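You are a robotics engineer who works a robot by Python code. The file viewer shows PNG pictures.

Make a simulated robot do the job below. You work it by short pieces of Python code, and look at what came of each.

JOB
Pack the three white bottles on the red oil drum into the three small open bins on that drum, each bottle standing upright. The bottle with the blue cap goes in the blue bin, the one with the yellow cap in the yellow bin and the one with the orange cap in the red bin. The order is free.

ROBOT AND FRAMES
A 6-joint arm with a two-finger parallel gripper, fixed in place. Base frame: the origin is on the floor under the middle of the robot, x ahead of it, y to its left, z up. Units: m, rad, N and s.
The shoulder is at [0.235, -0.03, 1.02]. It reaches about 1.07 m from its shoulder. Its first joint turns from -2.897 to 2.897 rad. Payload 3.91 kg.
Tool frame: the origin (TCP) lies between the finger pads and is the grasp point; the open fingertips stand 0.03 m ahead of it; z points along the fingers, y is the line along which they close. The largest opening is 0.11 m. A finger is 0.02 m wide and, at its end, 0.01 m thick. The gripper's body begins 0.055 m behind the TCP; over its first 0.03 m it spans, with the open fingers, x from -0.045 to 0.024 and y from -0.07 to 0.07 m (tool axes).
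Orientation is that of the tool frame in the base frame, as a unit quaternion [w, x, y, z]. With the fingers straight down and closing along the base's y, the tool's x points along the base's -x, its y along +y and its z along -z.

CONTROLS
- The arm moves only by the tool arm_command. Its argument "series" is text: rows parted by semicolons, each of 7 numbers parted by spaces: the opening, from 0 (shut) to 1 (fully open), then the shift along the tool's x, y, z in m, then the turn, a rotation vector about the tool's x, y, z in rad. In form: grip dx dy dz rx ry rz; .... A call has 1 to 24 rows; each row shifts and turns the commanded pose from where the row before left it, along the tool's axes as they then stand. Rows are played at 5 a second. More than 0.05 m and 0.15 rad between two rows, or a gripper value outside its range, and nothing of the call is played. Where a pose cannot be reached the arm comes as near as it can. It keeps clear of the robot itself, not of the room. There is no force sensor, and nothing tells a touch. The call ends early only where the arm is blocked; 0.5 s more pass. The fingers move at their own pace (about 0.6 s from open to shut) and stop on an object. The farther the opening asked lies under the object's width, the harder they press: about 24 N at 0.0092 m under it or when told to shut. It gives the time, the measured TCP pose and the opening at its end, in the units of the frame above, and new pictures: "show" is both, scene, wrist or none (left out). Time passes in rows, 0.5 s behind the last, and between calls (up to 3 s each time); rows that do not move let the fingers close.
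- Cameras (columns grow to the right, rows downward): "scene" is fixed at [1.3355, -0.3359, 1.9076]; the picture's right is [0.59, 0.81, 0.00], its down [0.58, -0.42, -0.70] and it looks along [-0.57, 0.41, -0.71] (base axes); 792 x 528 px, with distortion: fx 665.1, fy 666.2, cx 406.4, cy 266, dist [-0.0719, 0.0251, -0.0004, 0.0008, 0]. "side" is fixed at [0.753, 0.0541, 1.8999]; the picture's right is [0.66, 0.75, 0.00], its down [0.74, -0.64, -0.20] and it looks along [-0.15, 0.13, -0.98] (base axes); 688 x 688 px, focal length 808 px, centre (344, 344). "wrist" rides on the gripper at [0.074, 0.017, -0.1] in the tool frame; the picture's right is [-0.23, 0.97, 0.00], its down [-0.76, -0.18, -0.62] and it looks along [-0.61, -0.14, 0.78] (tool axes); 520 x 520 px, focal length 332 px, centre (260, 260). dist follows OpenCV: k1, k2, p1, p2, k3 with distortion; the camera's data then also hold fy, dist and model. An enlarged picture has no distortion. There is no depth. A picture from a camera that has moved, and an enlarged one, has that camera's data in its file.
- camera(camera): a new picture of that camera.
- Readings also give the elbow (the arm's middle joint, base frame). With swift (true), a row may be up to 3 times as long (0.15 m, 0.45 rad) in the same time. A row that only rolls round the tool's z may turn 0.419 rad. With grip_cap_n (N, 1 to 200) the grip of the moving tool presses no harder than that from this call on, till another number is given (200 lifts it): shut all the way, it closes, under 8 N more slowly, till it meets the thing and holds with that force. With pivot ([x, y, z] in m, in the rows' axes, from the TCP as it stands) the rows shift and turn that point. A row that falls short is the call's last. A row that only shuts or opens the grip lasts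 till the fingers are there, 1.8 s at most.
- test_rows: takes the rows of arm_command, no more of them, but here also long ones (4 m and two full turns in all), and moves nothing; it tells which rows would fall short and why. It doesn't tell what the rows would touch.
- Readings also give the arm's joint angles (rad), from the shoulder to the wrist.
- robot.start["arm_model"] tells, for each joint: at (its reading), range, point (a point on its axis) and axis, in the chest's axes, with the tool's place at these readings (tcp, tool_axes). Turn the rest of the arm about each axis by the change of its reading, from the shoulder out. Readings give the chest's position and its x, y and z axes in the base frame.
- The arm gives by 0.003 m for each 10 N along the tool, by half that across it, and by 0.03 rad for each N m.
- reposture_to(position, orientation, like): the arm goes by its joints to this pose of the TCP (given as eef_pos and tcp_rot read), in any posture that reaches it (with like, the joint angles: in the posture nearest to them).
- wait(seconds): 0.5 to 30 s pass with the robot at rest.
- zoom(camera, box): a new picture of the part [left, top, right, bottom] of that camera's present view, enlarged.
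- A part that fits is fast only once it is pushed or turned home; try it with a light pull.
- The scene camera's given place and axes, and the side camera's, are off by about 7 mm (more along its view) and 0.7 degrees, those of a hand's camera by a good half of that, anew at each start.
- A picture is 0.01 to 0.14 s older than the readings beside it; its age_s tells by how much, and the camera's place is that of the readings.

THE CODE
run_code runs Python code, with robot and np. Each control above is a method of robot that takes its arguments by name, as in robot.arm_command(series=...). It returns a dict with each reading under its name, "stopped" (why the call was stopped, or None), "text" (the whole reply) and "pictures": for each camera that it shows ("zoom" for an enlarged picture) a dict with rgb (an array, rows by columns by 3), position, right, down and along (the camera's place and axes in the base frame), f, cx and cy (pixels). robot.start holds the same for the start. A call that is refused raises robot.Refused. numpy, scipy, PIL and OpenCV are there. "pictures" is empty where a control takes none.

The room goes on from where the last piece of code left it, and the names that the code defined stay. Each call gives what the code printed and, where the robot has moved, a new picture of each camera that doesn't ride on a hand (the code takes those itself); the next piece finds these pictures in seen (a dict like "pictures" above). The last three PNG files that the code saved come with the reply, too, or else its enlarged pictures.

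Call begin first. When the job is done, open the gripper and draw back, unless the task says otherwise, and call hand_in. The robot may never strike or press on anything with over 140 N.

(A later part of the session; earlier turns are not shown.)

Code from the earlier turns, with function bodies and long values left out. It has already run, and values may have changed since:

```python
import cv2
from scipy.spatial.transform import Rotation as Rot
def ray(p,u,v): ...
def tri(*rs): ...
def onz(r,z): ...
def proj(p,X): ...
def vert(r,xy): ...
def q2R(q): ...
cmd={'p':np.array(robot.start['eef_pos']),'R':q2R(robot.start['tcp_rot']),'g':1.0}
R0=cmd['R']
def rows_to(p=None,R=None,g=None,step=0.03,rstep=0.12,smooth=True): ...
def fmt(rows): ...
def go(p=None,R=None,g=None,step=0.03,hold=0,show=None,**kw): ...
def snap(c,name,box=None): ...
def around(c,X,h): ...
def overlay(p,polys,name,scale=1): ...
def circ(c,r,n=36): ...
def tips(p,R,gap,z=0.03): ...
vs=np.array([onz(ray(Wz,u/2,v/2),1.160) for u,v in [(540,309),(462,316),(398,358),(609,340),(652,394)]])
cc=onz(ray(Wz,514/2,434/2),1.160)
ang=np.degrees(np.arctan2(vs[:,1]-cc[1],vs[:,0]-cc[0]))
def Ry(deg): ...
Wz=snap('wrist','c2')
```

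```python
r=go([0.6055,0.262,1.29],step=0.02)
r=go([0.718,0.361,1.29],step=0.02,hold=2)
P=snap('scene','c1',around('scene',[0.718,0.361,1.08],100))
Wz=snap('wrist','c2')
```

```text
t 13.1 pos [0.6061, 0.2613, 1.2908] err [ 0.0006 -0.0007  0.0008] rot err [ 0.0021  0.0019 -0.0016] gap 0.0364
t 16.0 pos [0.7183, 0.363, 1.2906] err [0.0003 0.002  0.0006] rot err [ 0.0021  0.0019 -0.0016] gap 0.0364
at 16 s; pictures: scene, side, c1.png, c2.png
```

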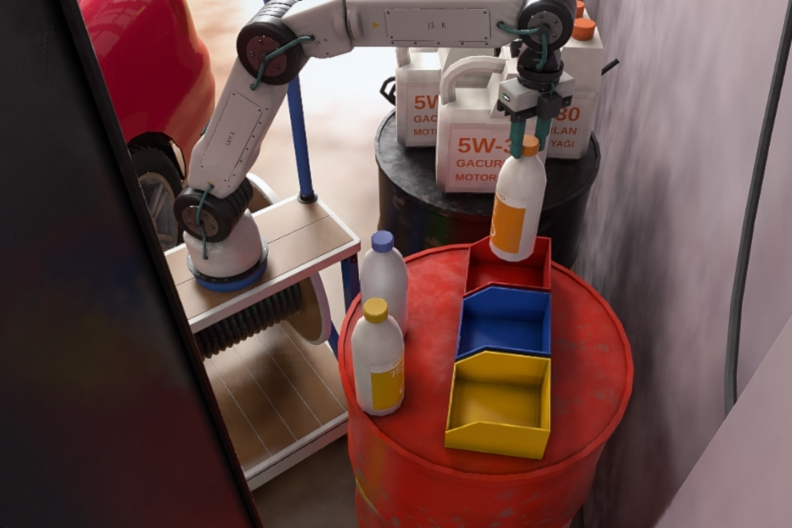

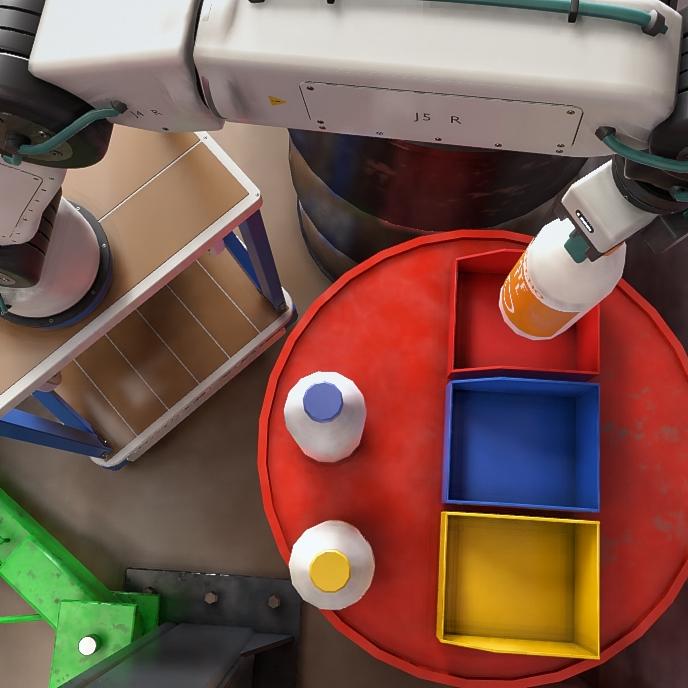

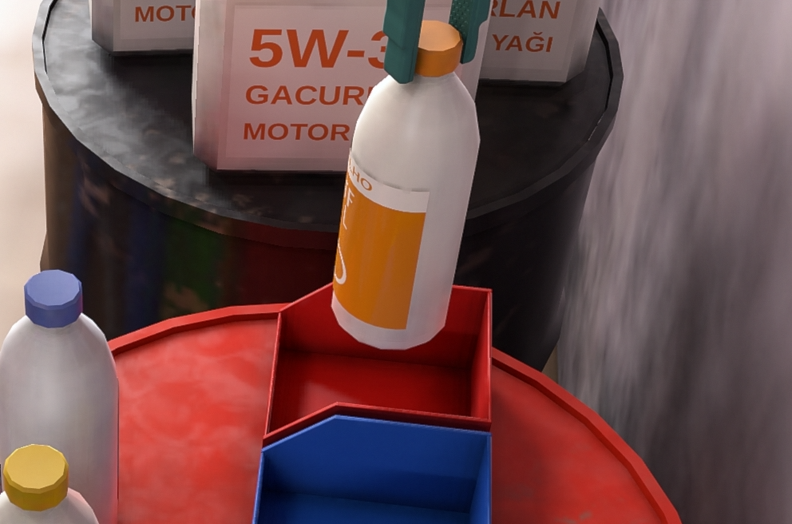

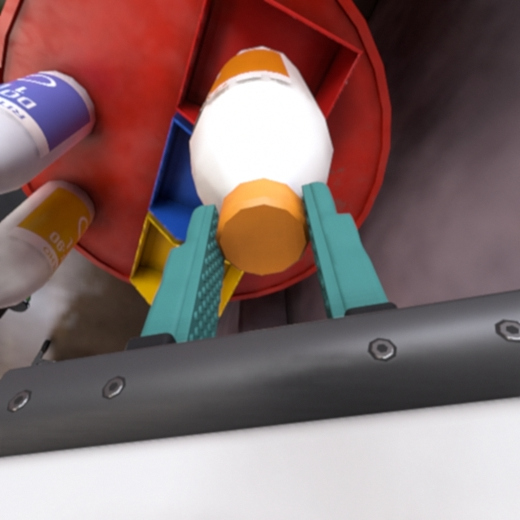

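```python
r=go([0.718,0.360,1.182],step=0.018,hold=2)
P=snap('scene','c1',around('scene',[0.718,0.361,1.04],80))
Pd=snap('side','c0',[430,215,630,415])
Wz=snap('wrist','c2',[170,140,350,320])
```

```text
t 18.6 pos [0.7186, 0.3607, 1.1832] err [0.0006 0.0007 0.0012] rot err [ 0.0021  0.0019 -0.0016] gap 0.0364
at 19 s; pictures: scene, side, c1.png, c0.png, c2.png
```

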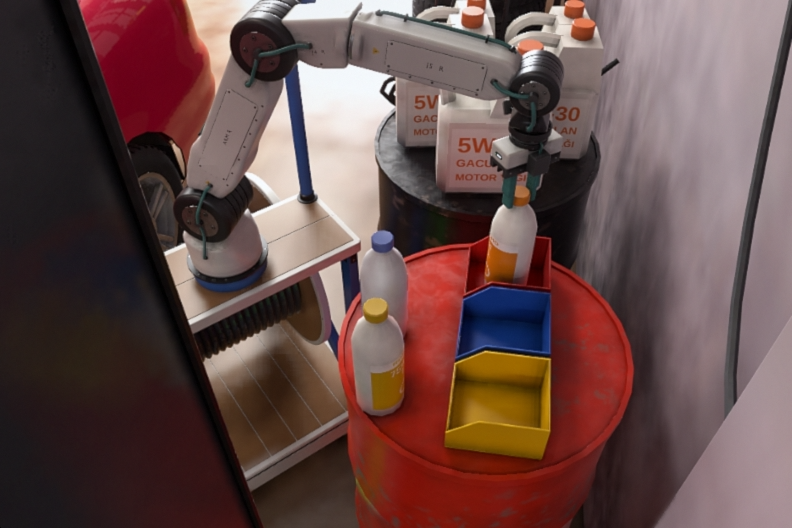

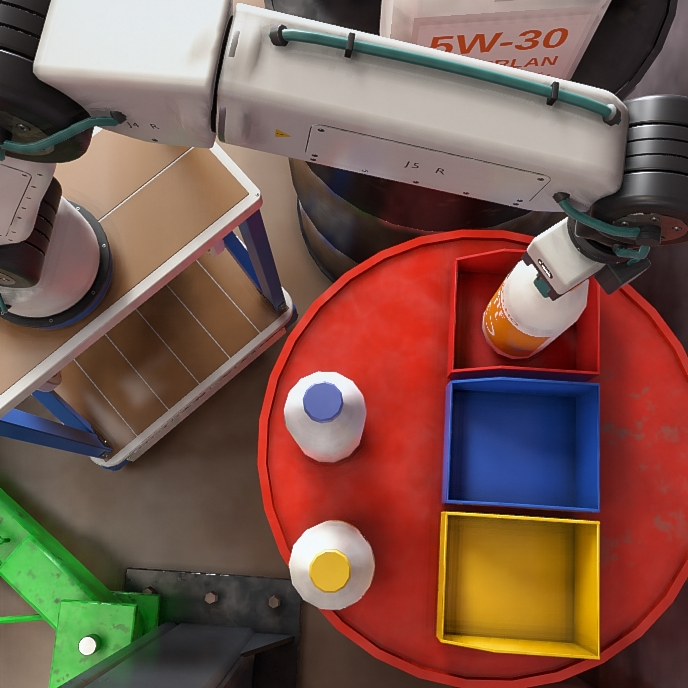

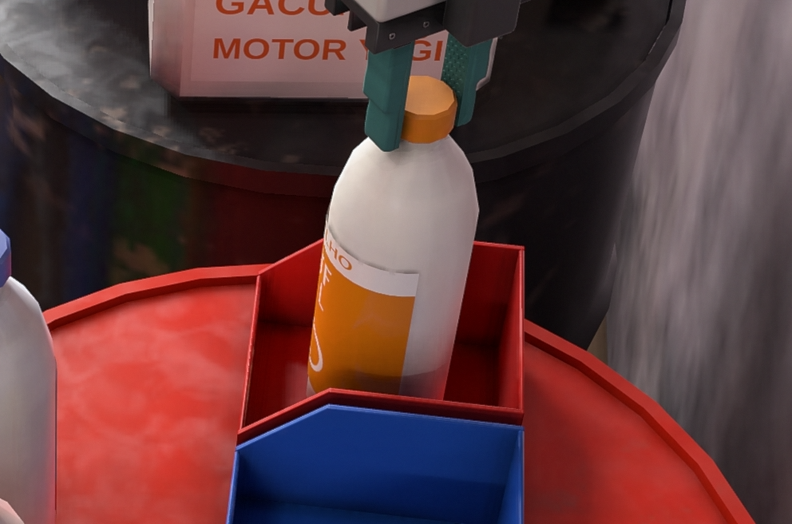

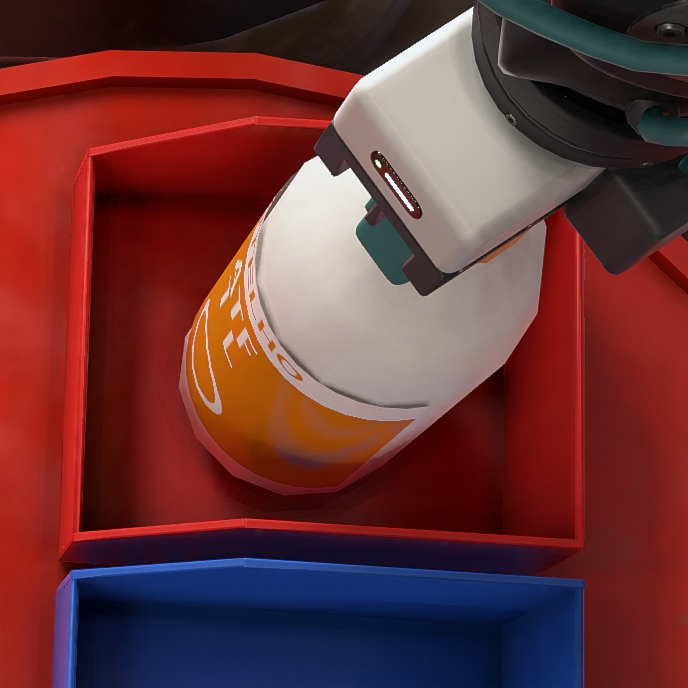

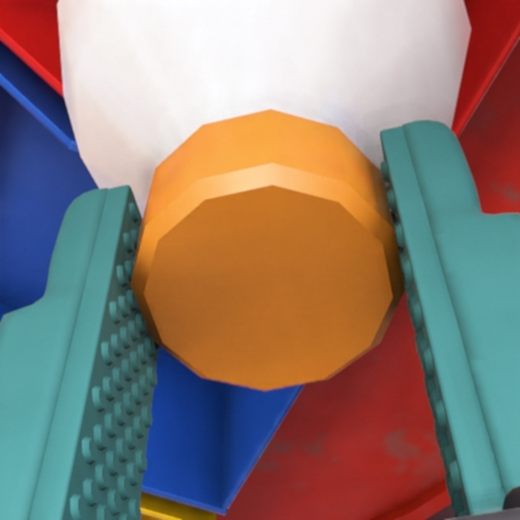

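```python
def shift(a,b,roi):
    x0,y0,x1,y1=roi;m=25
    A=a['rgb'][y0:y1,x0:x1].astype(np.float32);B=b['rgb'][y0-m:y1+m,x0-m:x1+m].astype(np.float32)
    c=cv2.matchTemplate(B,A,cv2.TM_CCOEFF_NORMED);j,i=np.unravel_index(c.argmax(),c.shape)
    def sub(l,c0,r): return 0.5*(l-r)/(l-2*c0+r)
    return np.array([i-m+sub(c[j,i-1],c[j,i],c[j,i+1]),j-m+sub(c[j-1,i],c[j,i],c[j+1,i])])
box=around('scene',[0.718,0.361,1.04],80)
P0=P
for z in (1.178,1.175,1.172):
    r=go([0.718,0.360,z],step=0.004,hold=1)
    P=snap('scene',None,box)
    print(z,'label',shift(P0,P,(335,235,440,320)),'hand',shift(P0,P,(365,26,440,60)))
```

```text
t 19.5 pos [0.7174, 0.3616, 1.1789] err [-0.0006  0.0016  0.0009] rot err [ 0.0021  0.0019 -0.0016] gap 0.0364
1.178 label [-1.1011  5.1325] hand [-1.123   6.4409]
t 20.3 pos [0.7186, 0.3604, 1.1754] err [0.0006 0.0004 0.0004] rot err [ 0.0021  0.0019 -0.0016] gap 0.0364
1.175 label [-1.6532 11.7794] hand [-2.5292 15.0196]
t 20.9 pos [0.7197, 0.3599, 1.1727] err [ 0.0017 -0.0001  0.0007] rot err [ 0.0021  0.0019 -0.0016] gap 0.0364
1.172 label [-2.1049 14.0989] hand [-2.8203 17.0417]
at 21 s; pictures: scene, side, 041_zoom.png, 043_zoom.png, 045_zoom.png
```

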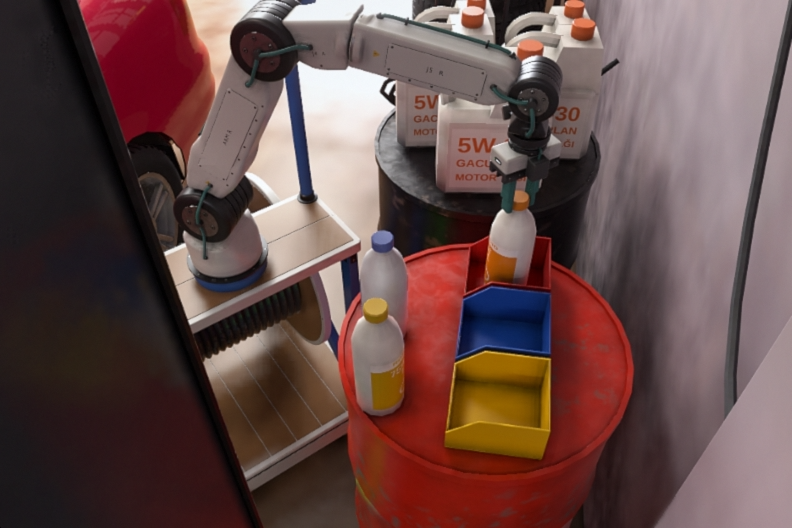

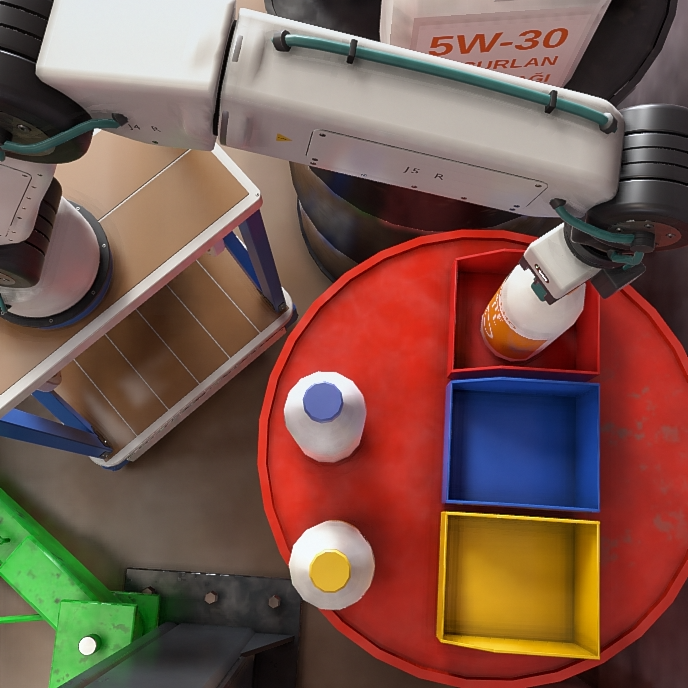

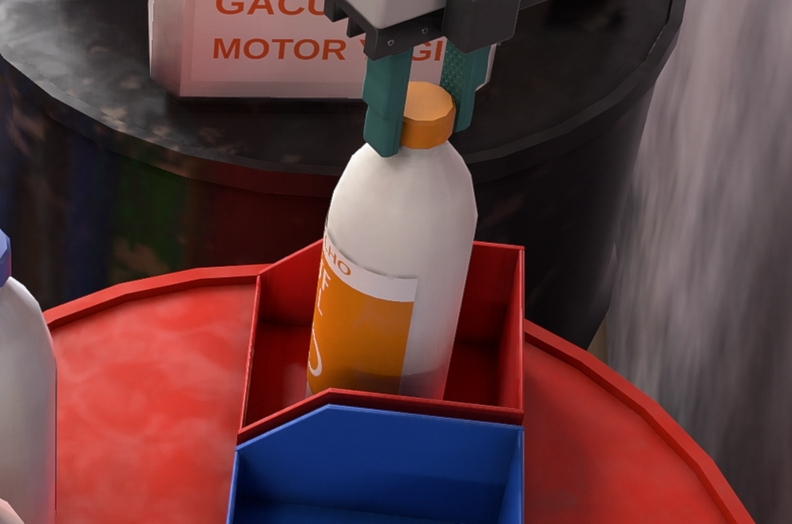

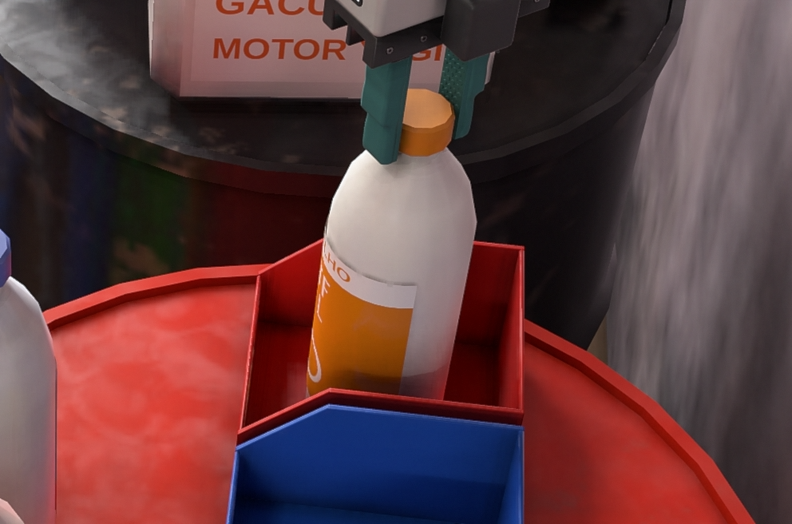

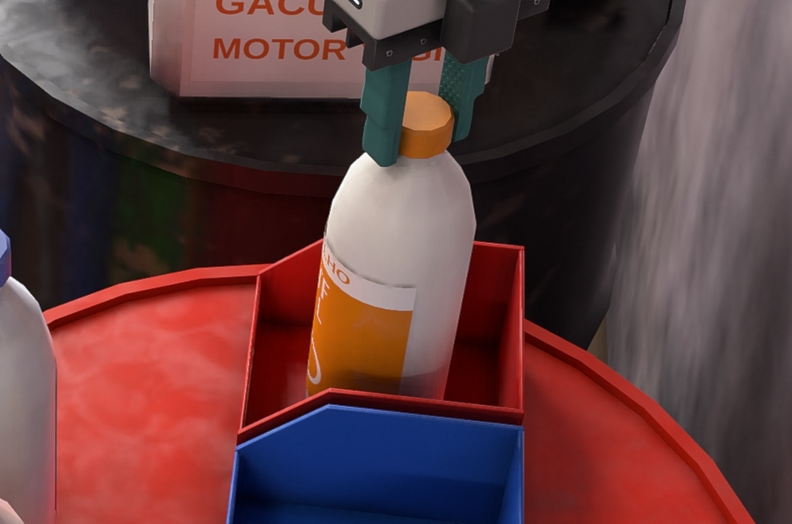

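```python
r=go([0.718,0.360,1.170],step=0.004,hold=2)
P=snap('scene','c0',box)
print('label',shift(P0,P,(335,235,440,320)),'hand',shift(P0,P,(365,26,440,60)))
r=go(g=0.36,hold=4)
r=go(g=0.7,hold=4)
P=snap('scene','c1',box)
print('label',shift(P0,P,(335,235,440,320)),'hand',shift(P0,P,(365,26,440,60)))
Wz=snap('wrist','c2')
```

```text
t 21.6 pos [0.72, 0.36, 1.1724] err [0.002  0.     0.0024] rot err [ 0.0021  0.0019 -0.0016] gap 0.0364
label [-2.1868 15.0388] hand [-2.9944 17.8758]
t 22.8 pos [0.7182, 0.3621, 1.1708] err [0.0002 0.0021 0.0008] rot err [ 0.0021  0.0019 -0.0016] gap 0.0395
t 24.6 pos [0.7183, 0.3621, 1.1706] err [0.0003 0.0021 0.0006] rot err [ 0.0021  0.0019 -0.0016] gap 0.0767
Traceback (most recent call last):
  File "code14", line 8, in <module>
    print('label',shift(P0,P,(335,235,440,320)),'hand',shift(P0,P,(365,26,440,60)))
                                                       ~~~~~^^^^^^^^^^^^^^^^^^^^^^
  File "code13", line 7, in shift
    return np.array([i-m+sub(c[j,i-1],c[j,i],c[j,i+1]),j-m+sub(c[j-1,i],c[j,i],c[j+1,i])])
                                                                               ~^^^^^^^
IndexError: index 51 is out of bounds for axis 0 with size 51
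at 25 s; pictures: scene, side, c0.png, c1.png
```

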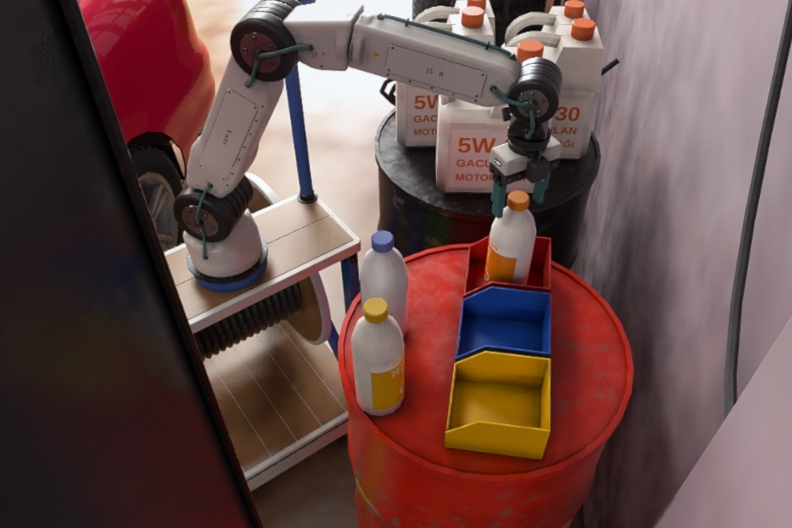

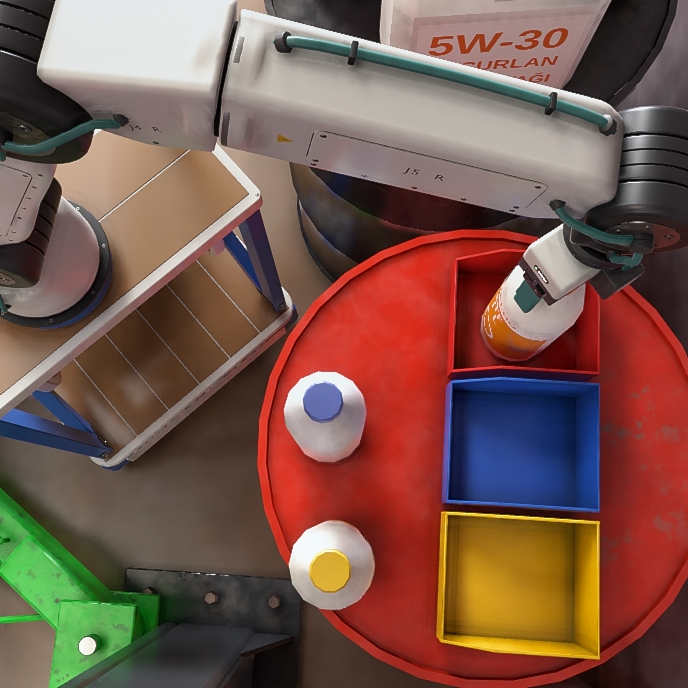

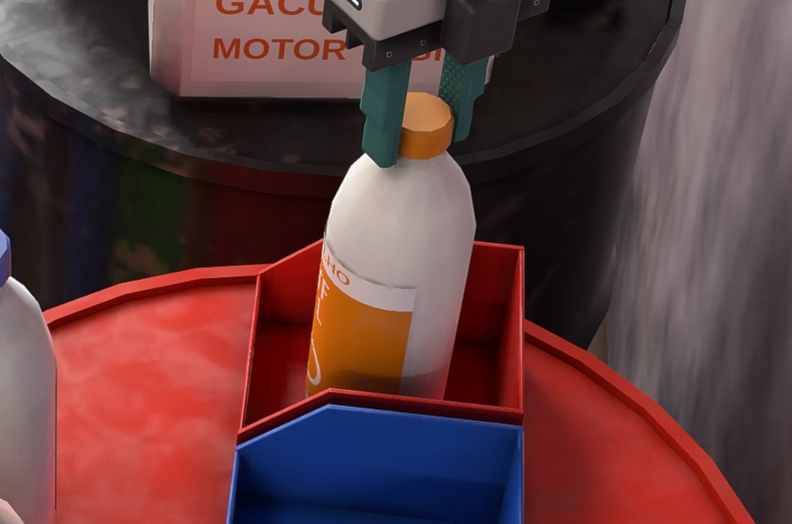

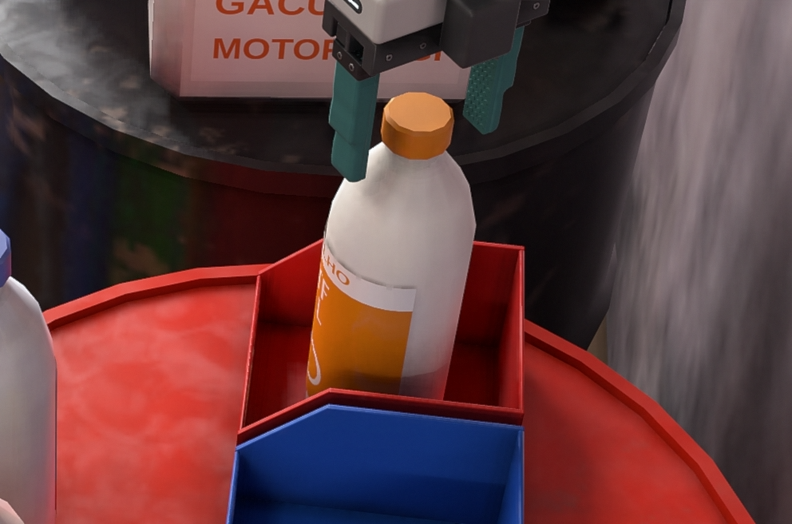

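```python
r=go([0.718,0.360,1.26],step=0.025)
r=go([0.661,0.106,1.26],R0,step=0.04)
r=go([0.661,0.106,1.205],step=0.025,hold=1)
cb=np.array([0.661,0.106,1.160])
P=snap('scene',None,around('scene',cb+[0,0,0.01],44))
Wz=snap('wrist',None,[130,90,390,350])
pp=cmd['p']
overlay(P,tips(pp,R0,r['finger_gap'])+[(circ(cb,0.0185),'red')],'c0',1)
overlay(Wz,tips(pp,R0,r['finger_gap'])+[(circ(cb,0.0185),'red')],'c1',2)
```

```text
t 26.3 pos [0.7169, 0.3604, 1.2611] err [-0.0011  0.0004  0.0011] rot err [ 0.0021  0.0019 -0.0016] gap 0.0767
t 28.7 pos [0.6623, 0.1057, 1.262] err [ 0.0013 -0.0003  0.002 ] rot err [ 0.002 -0.002  0.   ] gap 0.0767
t 29.9 pos [0.6602, 0.1066, 1.2079] err [-0.0008  0.0006  0.0029] rot err [ 0.004 -0.002  0.   ] gap 0.0767
at 30 s; pictures: scene, side, c0.png, c1.png
```

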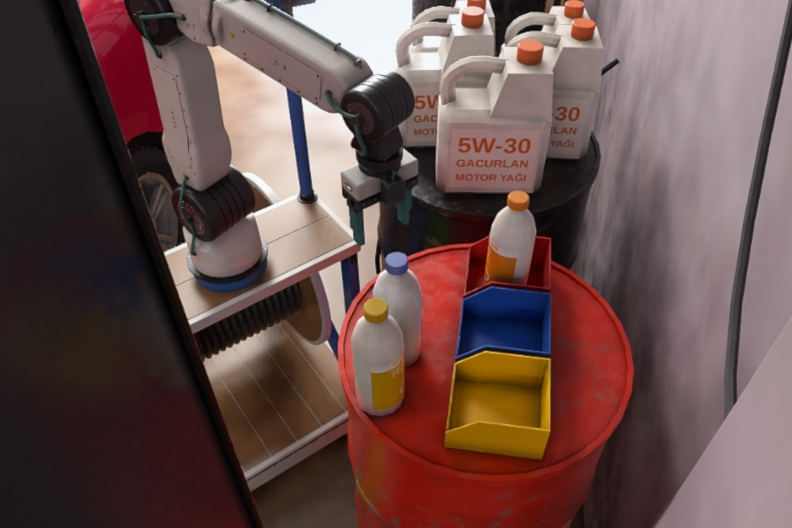

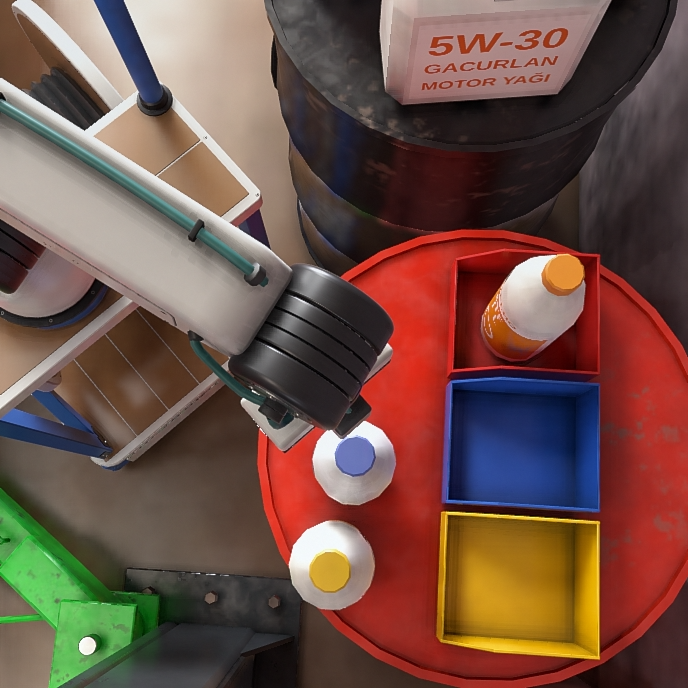

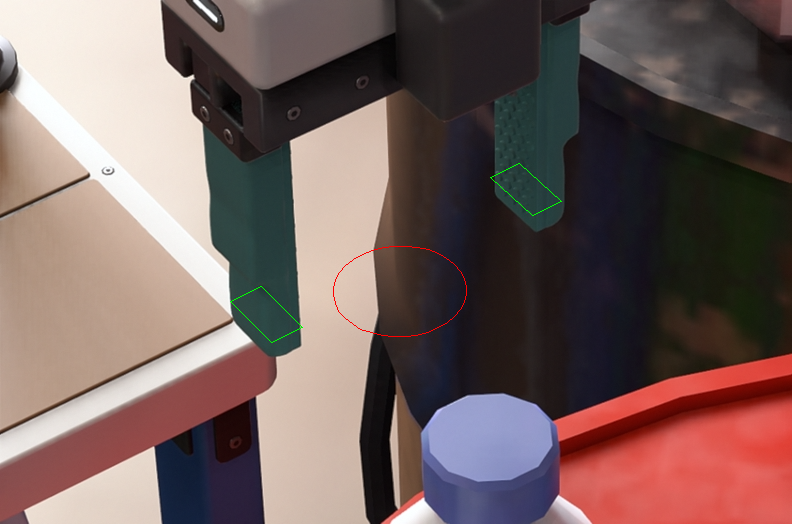

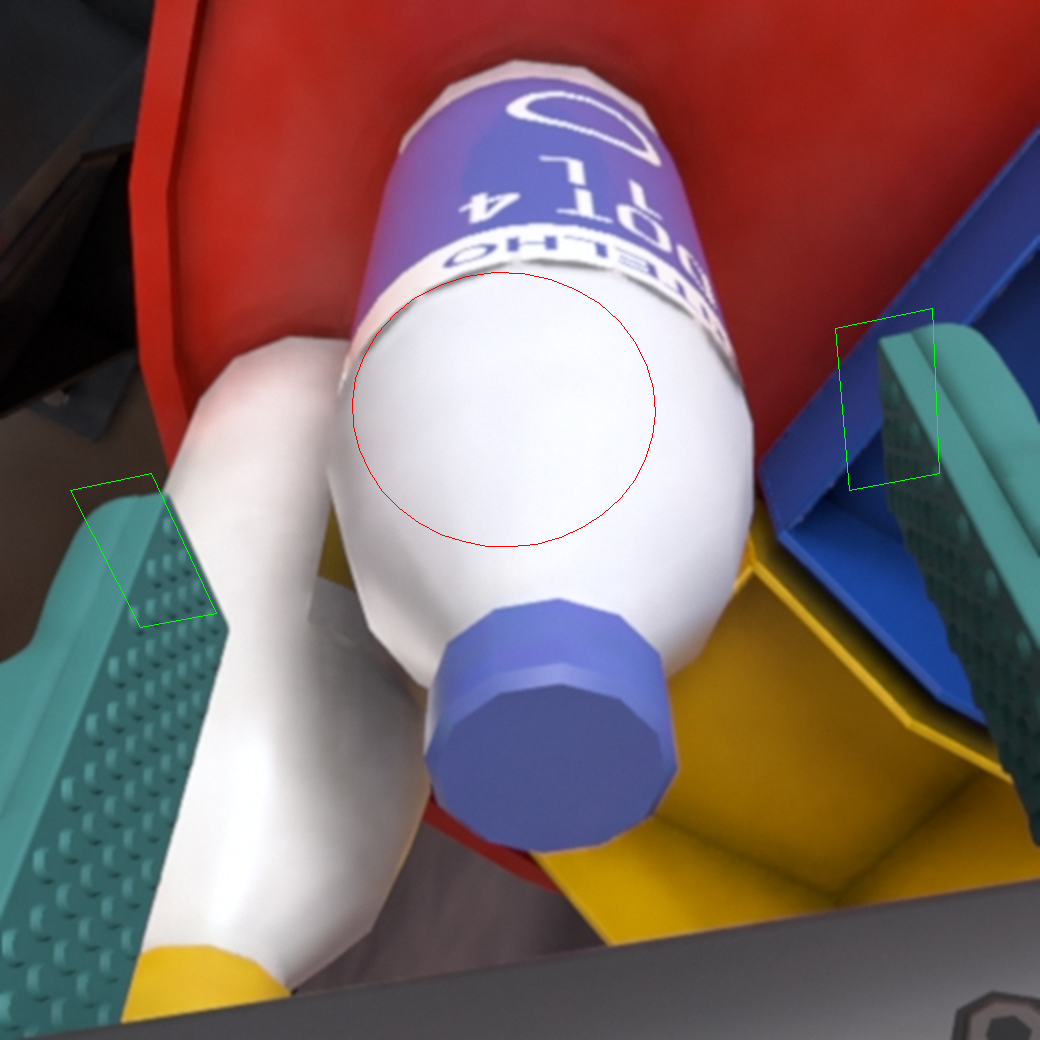

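```python
A=snap('side',None,[270,390,430,550])
r=robot.wait(seconds=2)
B=snap('side','c0',[270,390,430,550])
print('diff',np.abs(A['rgb'].astype(int)-B['rgb']).mean(), shift(A,B,(270,200,460,380)))
P=snap('scene','c1',[320,230,470,430])
Wz=snap('wrist','c2',[180,200,360,380])
print(r['text'])
```

```text
diff 6.359039092076798 [ 9.0882 15.4301]
time: 31.9
eef_pos: [0.6602, 0.1067, 1.2082]
tcp_rot: [0.001, 0.0, 1.0, -0.002]
finger_gap: 0.0767
joint angles: [-0.312, -0.056, 0.0, 1.813, -0.003, 1.384, 0.312]
elbow: [0.2513, -0.025, 1.4521]
chest position: [0.2363, -0.0, 1.02]
chest axes: [[1.0, 0.0, -0.0001], [0.0, 1.0, 0.0], [0.0001, 0.0, 1.0]]
at 32 s; pictures: scene, side, c0.png, c1.png, c2.png
```

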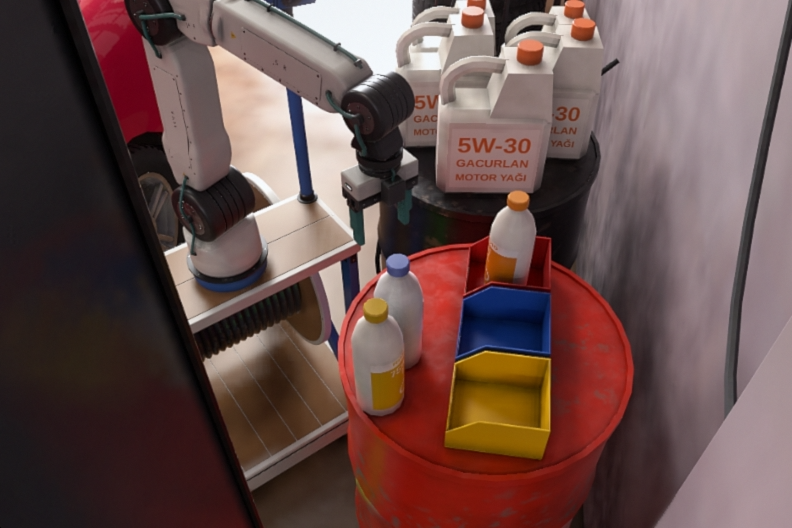

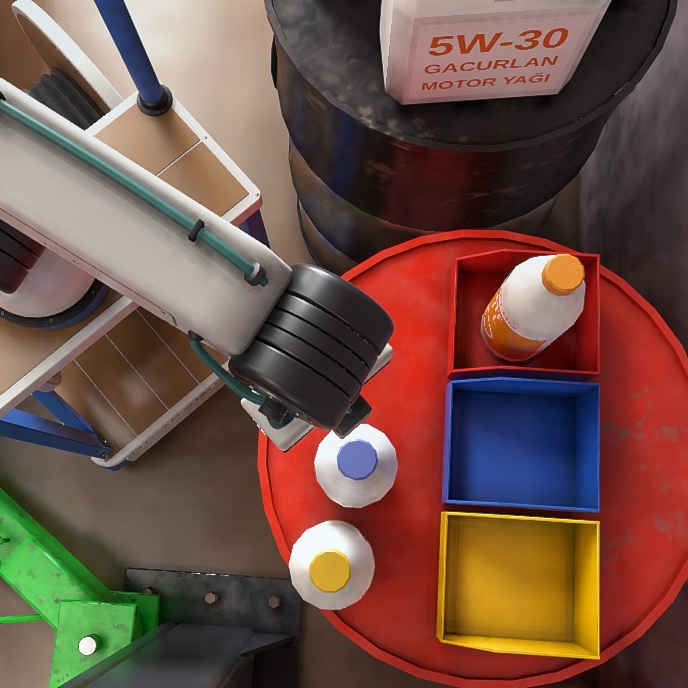

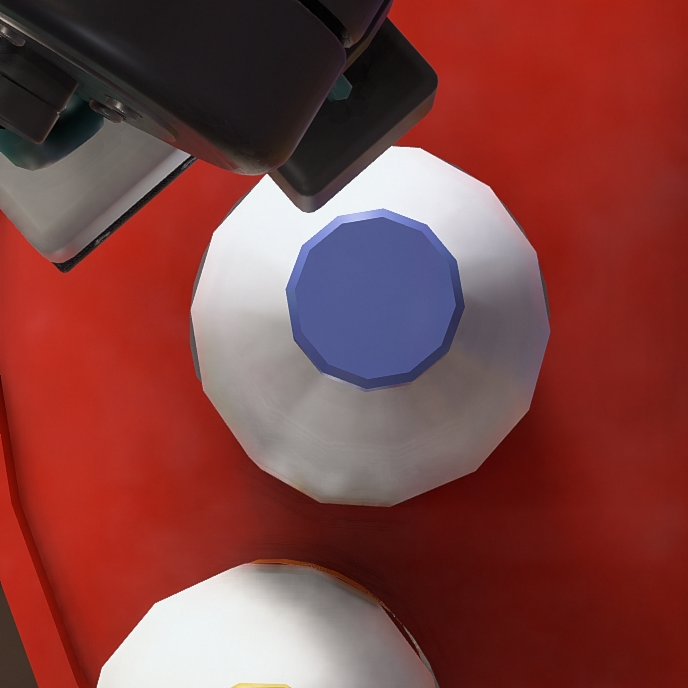

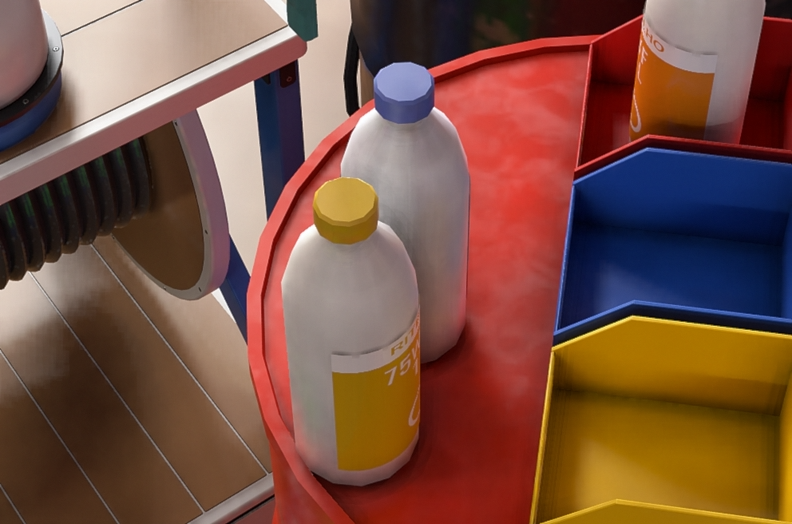

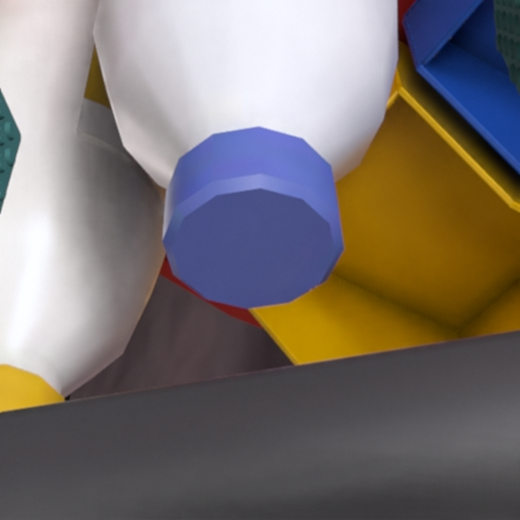

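```python
r=robot.wait(seconds=3)
C=snap('side','c0',[270,390,430,550])
print('moved px',shift(B,C,(270,200,480,400)))
print('blue now',onz(ray(C,375.5,298.5),1.1576),tri(ray(C,375.5,298.5),ray(P,404,81)))
print('wrist',onz(ray(Wz,254-5*520/180,247),1.160))
vs=np.array([onz(ray(C,u,v),1.157) for u,v in [(383,208),(426,224),(456,260),(465,306),(449,349),(413,380),(367,390),(324,373),(294,338),(286,292),(302,247),(338,217)]])
cc=vs.mean(0);ang=np.degrees(np.arctan2(vs[:,1]-cc[1],vs[:,0]-cc[0]));print(cc,ang%30)
```

```text
moved px [0.0029 0.0026]
blue now [0.7259 0.0939 1.1576] (array([0.7257, 0.0935, 1.1586]), array([0.0004, 0.0004]))
wrist [0.721  0.0959 1.16  ]
[0.7258 0.0939 1.157 ] [13.7004 14.1935 14.0631 14.0428 14.5432 13.6797 13.4458 13.9803 14.5757
 14.74   13.9112 13.4286]
at 35 s; pictures: scene, side, c0.png
```

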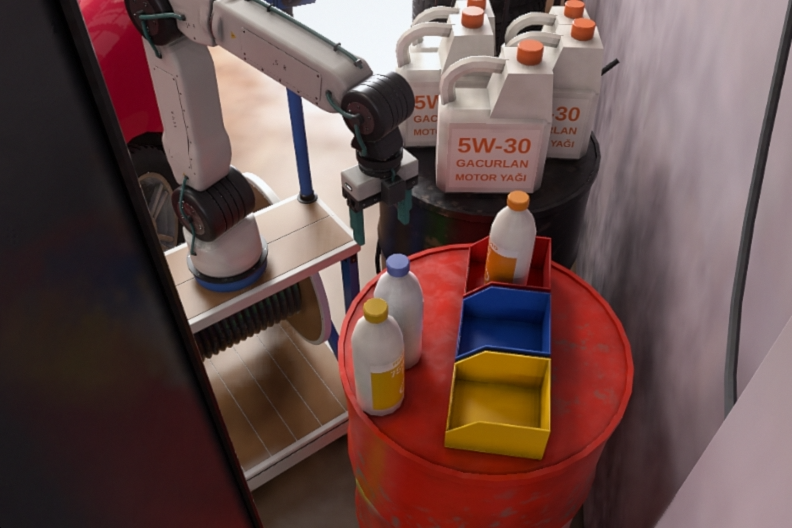

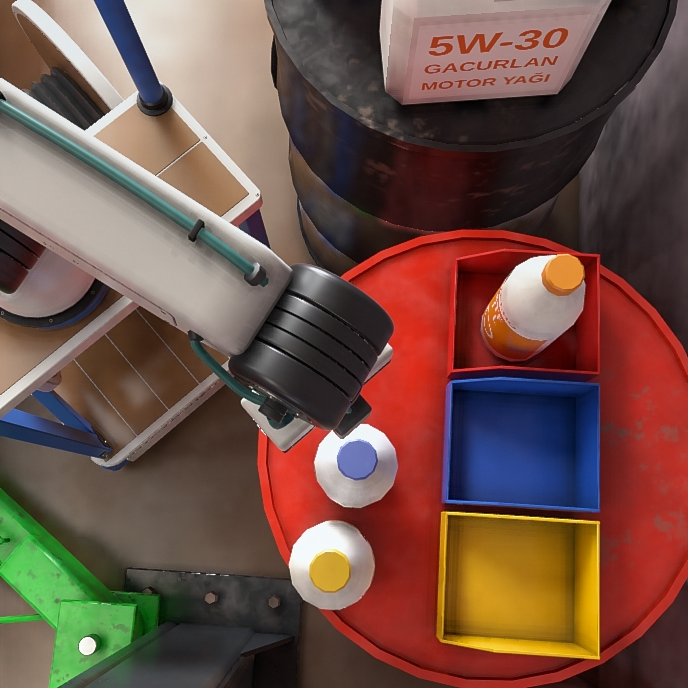

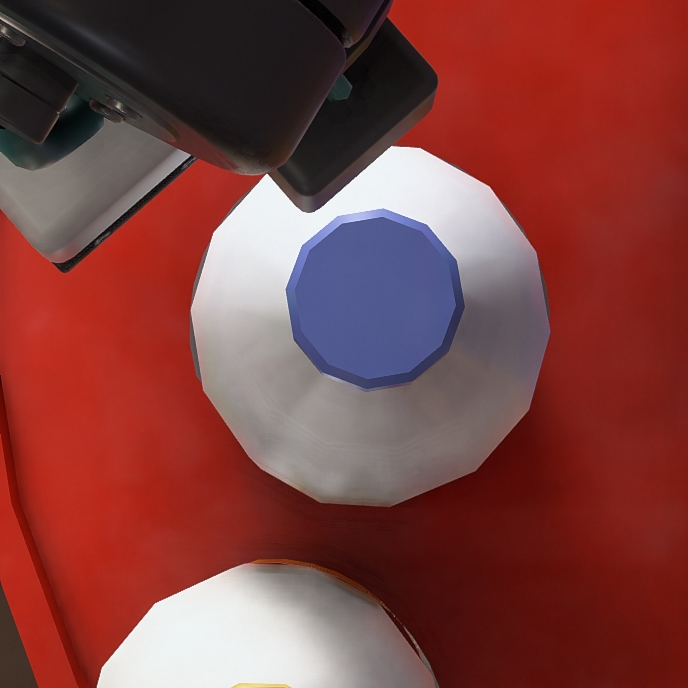

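```python
r=go([0.661,0.106,1.22],step=0.02)
r=go([0.723,0.095,1.22],Ry(-1),step=0.025)
r=go([0.723,0.095,1.205],step=0.015,hold=2)
cb=np.array([0.723,0.095,1.160])
def check(c):
    P=snap('scene',None,around('scene',c+[0,0,0.01],44))
    Wz=snap('wrist',None,[130,90,390,350])
    pp=cmd['p']
    overlay(P,tips(pp,cmd['R'],0.0767)+[(circ(c,0.0185),'red')],'c0',1)
    overlay(Wz,tips(pp,cmd['R'],0.0767)+[(circ(c,0.0185),'red')],'c1',2)
    return P,Wz
P,Wz=check(cb)
```

```text
t 35.8 pos [0.6607, 0.1068, 1.2227] err [-0.0003  0.0008  0.0027] rot err [ 0.004 -0.002  0.   ] gap 0.0767
t 37.0 pos [0.7239, 0.0962, 1.2208] err [0.0009 0.0012 0.0008] rot err [ 0.002  -0.      0.0005] gap 0.0767
t 37.9 pos [0.7235, 0.096, 1.2056] err [0.0005 0.001  0.0006] rot err [ 0.002  -0.      0.0005] gap 0.0767
at 38 s; pictures: scene, side, c0.png, c1.png
```

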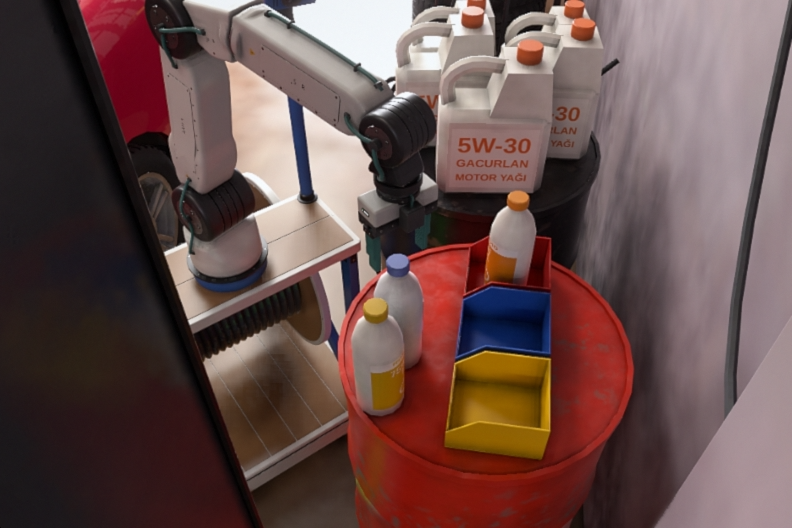

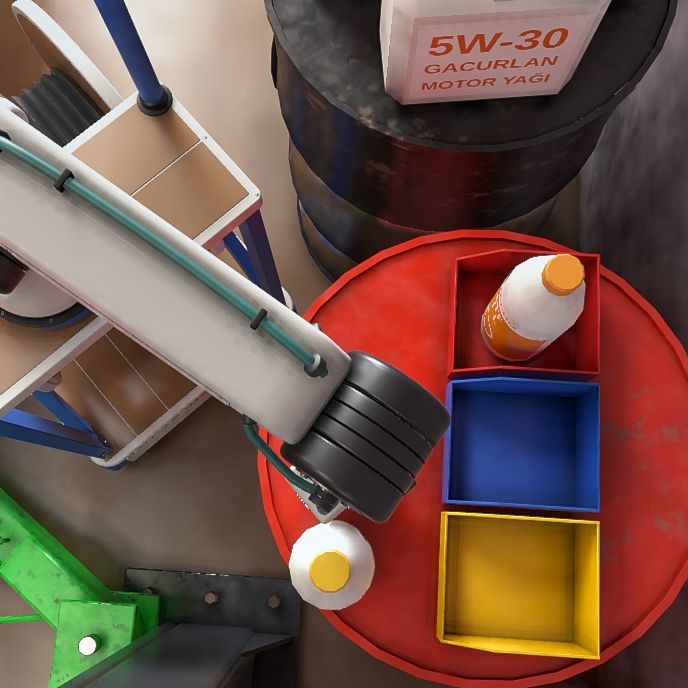

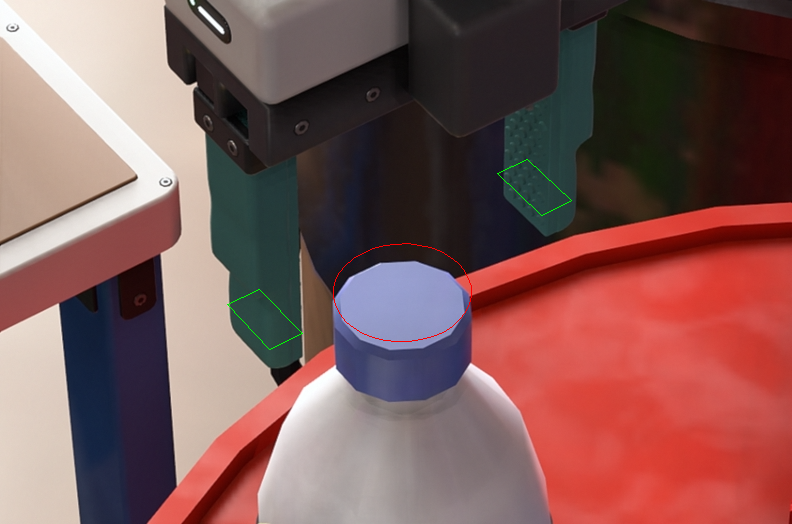

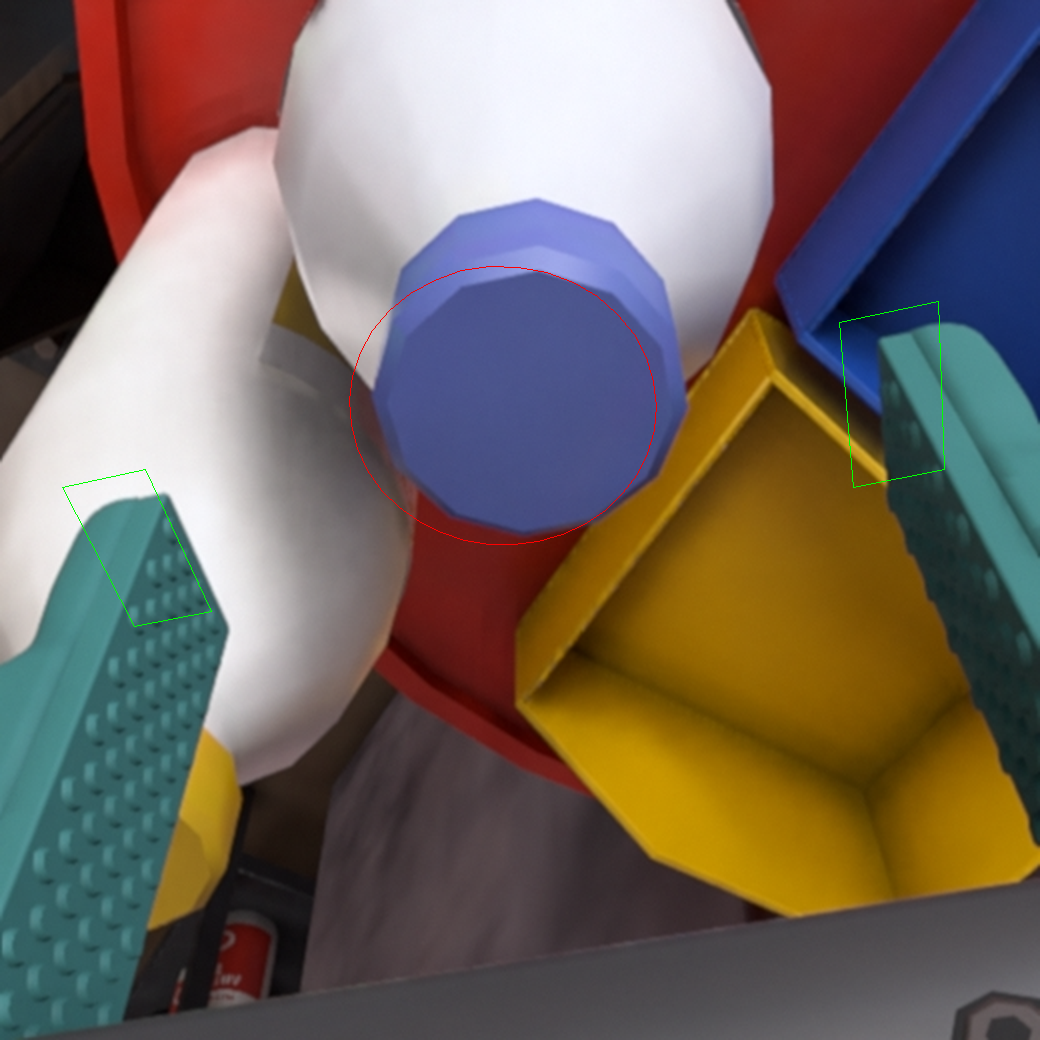

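```python
r=go([0.7205,0.096,1.195],step=0.015)
r=go([0.7205,0.096,1.169],step=0.012,hold=1)
Wz=snap('wrist','c0',[130,90,390,350])
def capcheck(col):
    im=snap('wrist',None)['rgb'];hsv=cv2.cvtColor(im,cv2.COLOR_RGB2HSV)
    pts=[(262,235),(240,235),(284,235),(262,255),(262,215)]
    hs=np.array([hsv[v,u] for u,v in pts]);print(hs.tolist())
    lo,hi={'blue':(108,128),'yellow':(15,32)}[col]
    return np.all((hs[:,0]>=lo)&(hs[:,0]<=hi)&(hs[:,1]>60))
if capcheck('blue'):
    r=go(g=0.0,hold=6)
P=snap('scene','c1',around('scene',[0.72,0.096,1.15],44))
Wz=snap('wrist','c2')
```

```text
t 38.8 pos [0.7197, 0.0967, 1.1966] err [-0.0008  0.0007  0.0016] rot err [ 0.002  -0.002   0.0005] gap 0.0767
t 39.9 pos [0.7204, 0.0969, 1.1722] err [-0.0001  0.0009  0.0032] rot err [ 0.002  -0.      0.0005] gap 0.0767
[[116, 118, 145], [116, 121, 146], [116, 113, 144], [116, 116, 139], [116, 119, 152]]
t 42.3 pos [0.7204, 0.0969, 1.1723] err [-0.0001  0.0009  0.0033] rot err [ 0.002  -0.      0.0005] gap 0.0366
at 42 s; pictures: scene, side, c0.png, c1.png, c2.png
```

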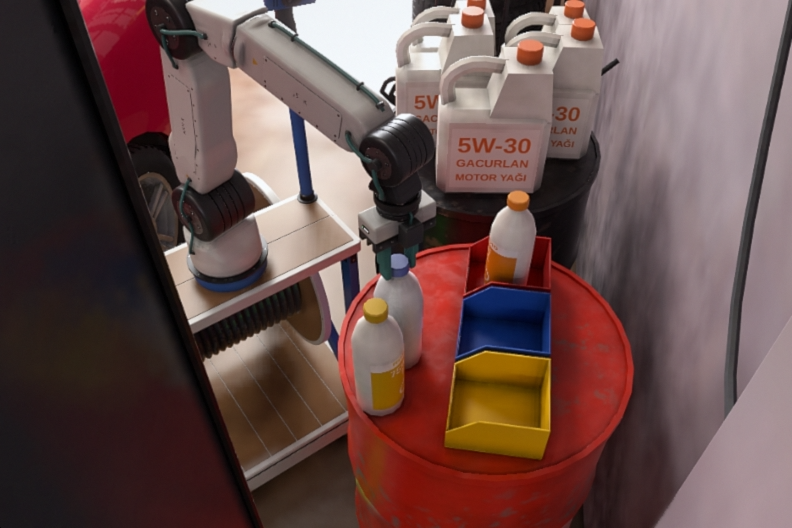

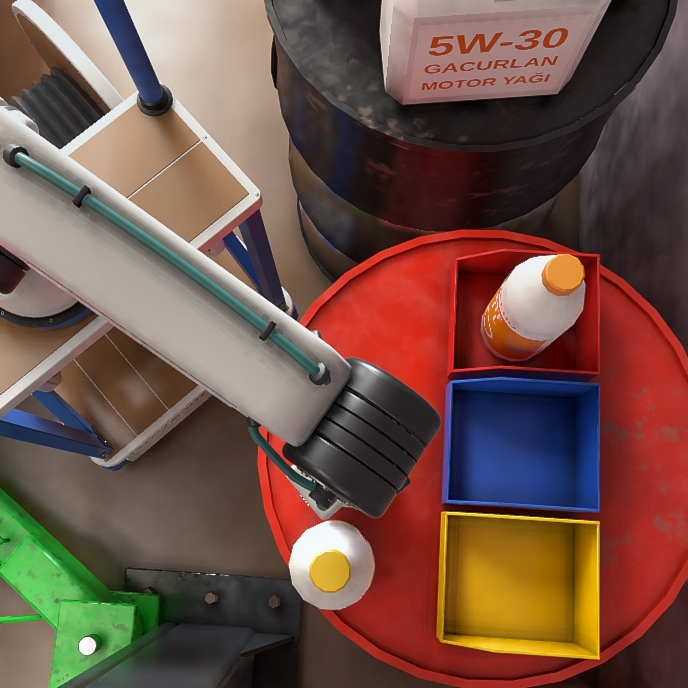

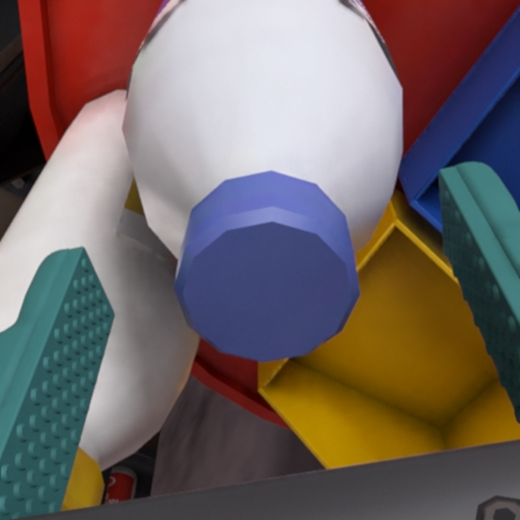

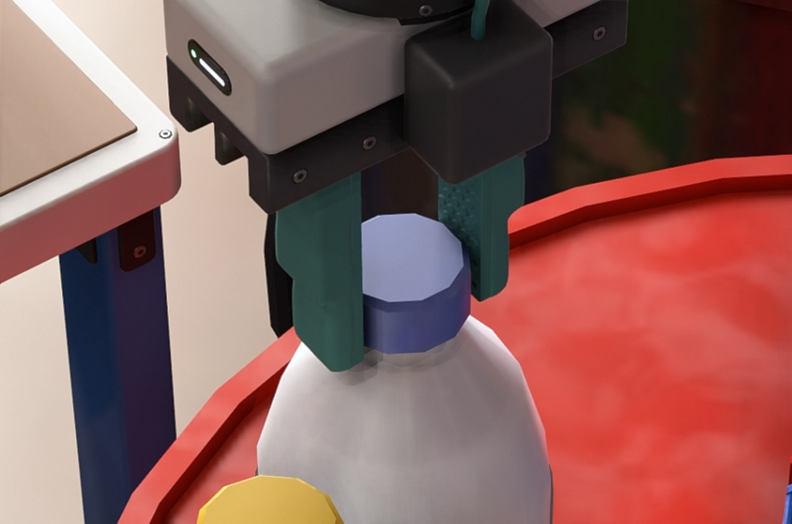

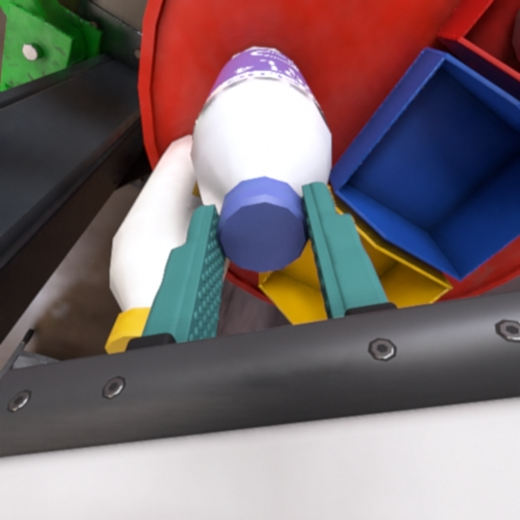

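```python
Wg=Wz
r=go([0.7205,0.096,1.19],step=0.008,hold=2)
Wz=snap('wrist',None)
s=shift(Wg,Wz,(225,170,300,270));print('slip px',s)
if np.abs(s).max()<3:
    r=go([0.7205,0.105,1.293],step=0.02,hold=1)
    Wz=snap('wrist','c2');print('slip px',shift(Wg,Wz,(225,170,300,270)))
```

```text
t 43.6 pos [0.7203, 0.0959, 1.1908] err [-0.0002 -0.0001  0.0008] rot err [ 0.002  -0.      0.0005] gap 0.0366
slip px [-0.0155 -0.0376]
t 45.5 pos [0.7204, 0.1052, 1.2942] err [-0.0001  0.0002  0.0012] rot err [ 0.002  -0.      0.0005] gap 0.0366
slip px [-0.1698  0.0468]
at 46 s; pictures: scene, side, c2.png
```

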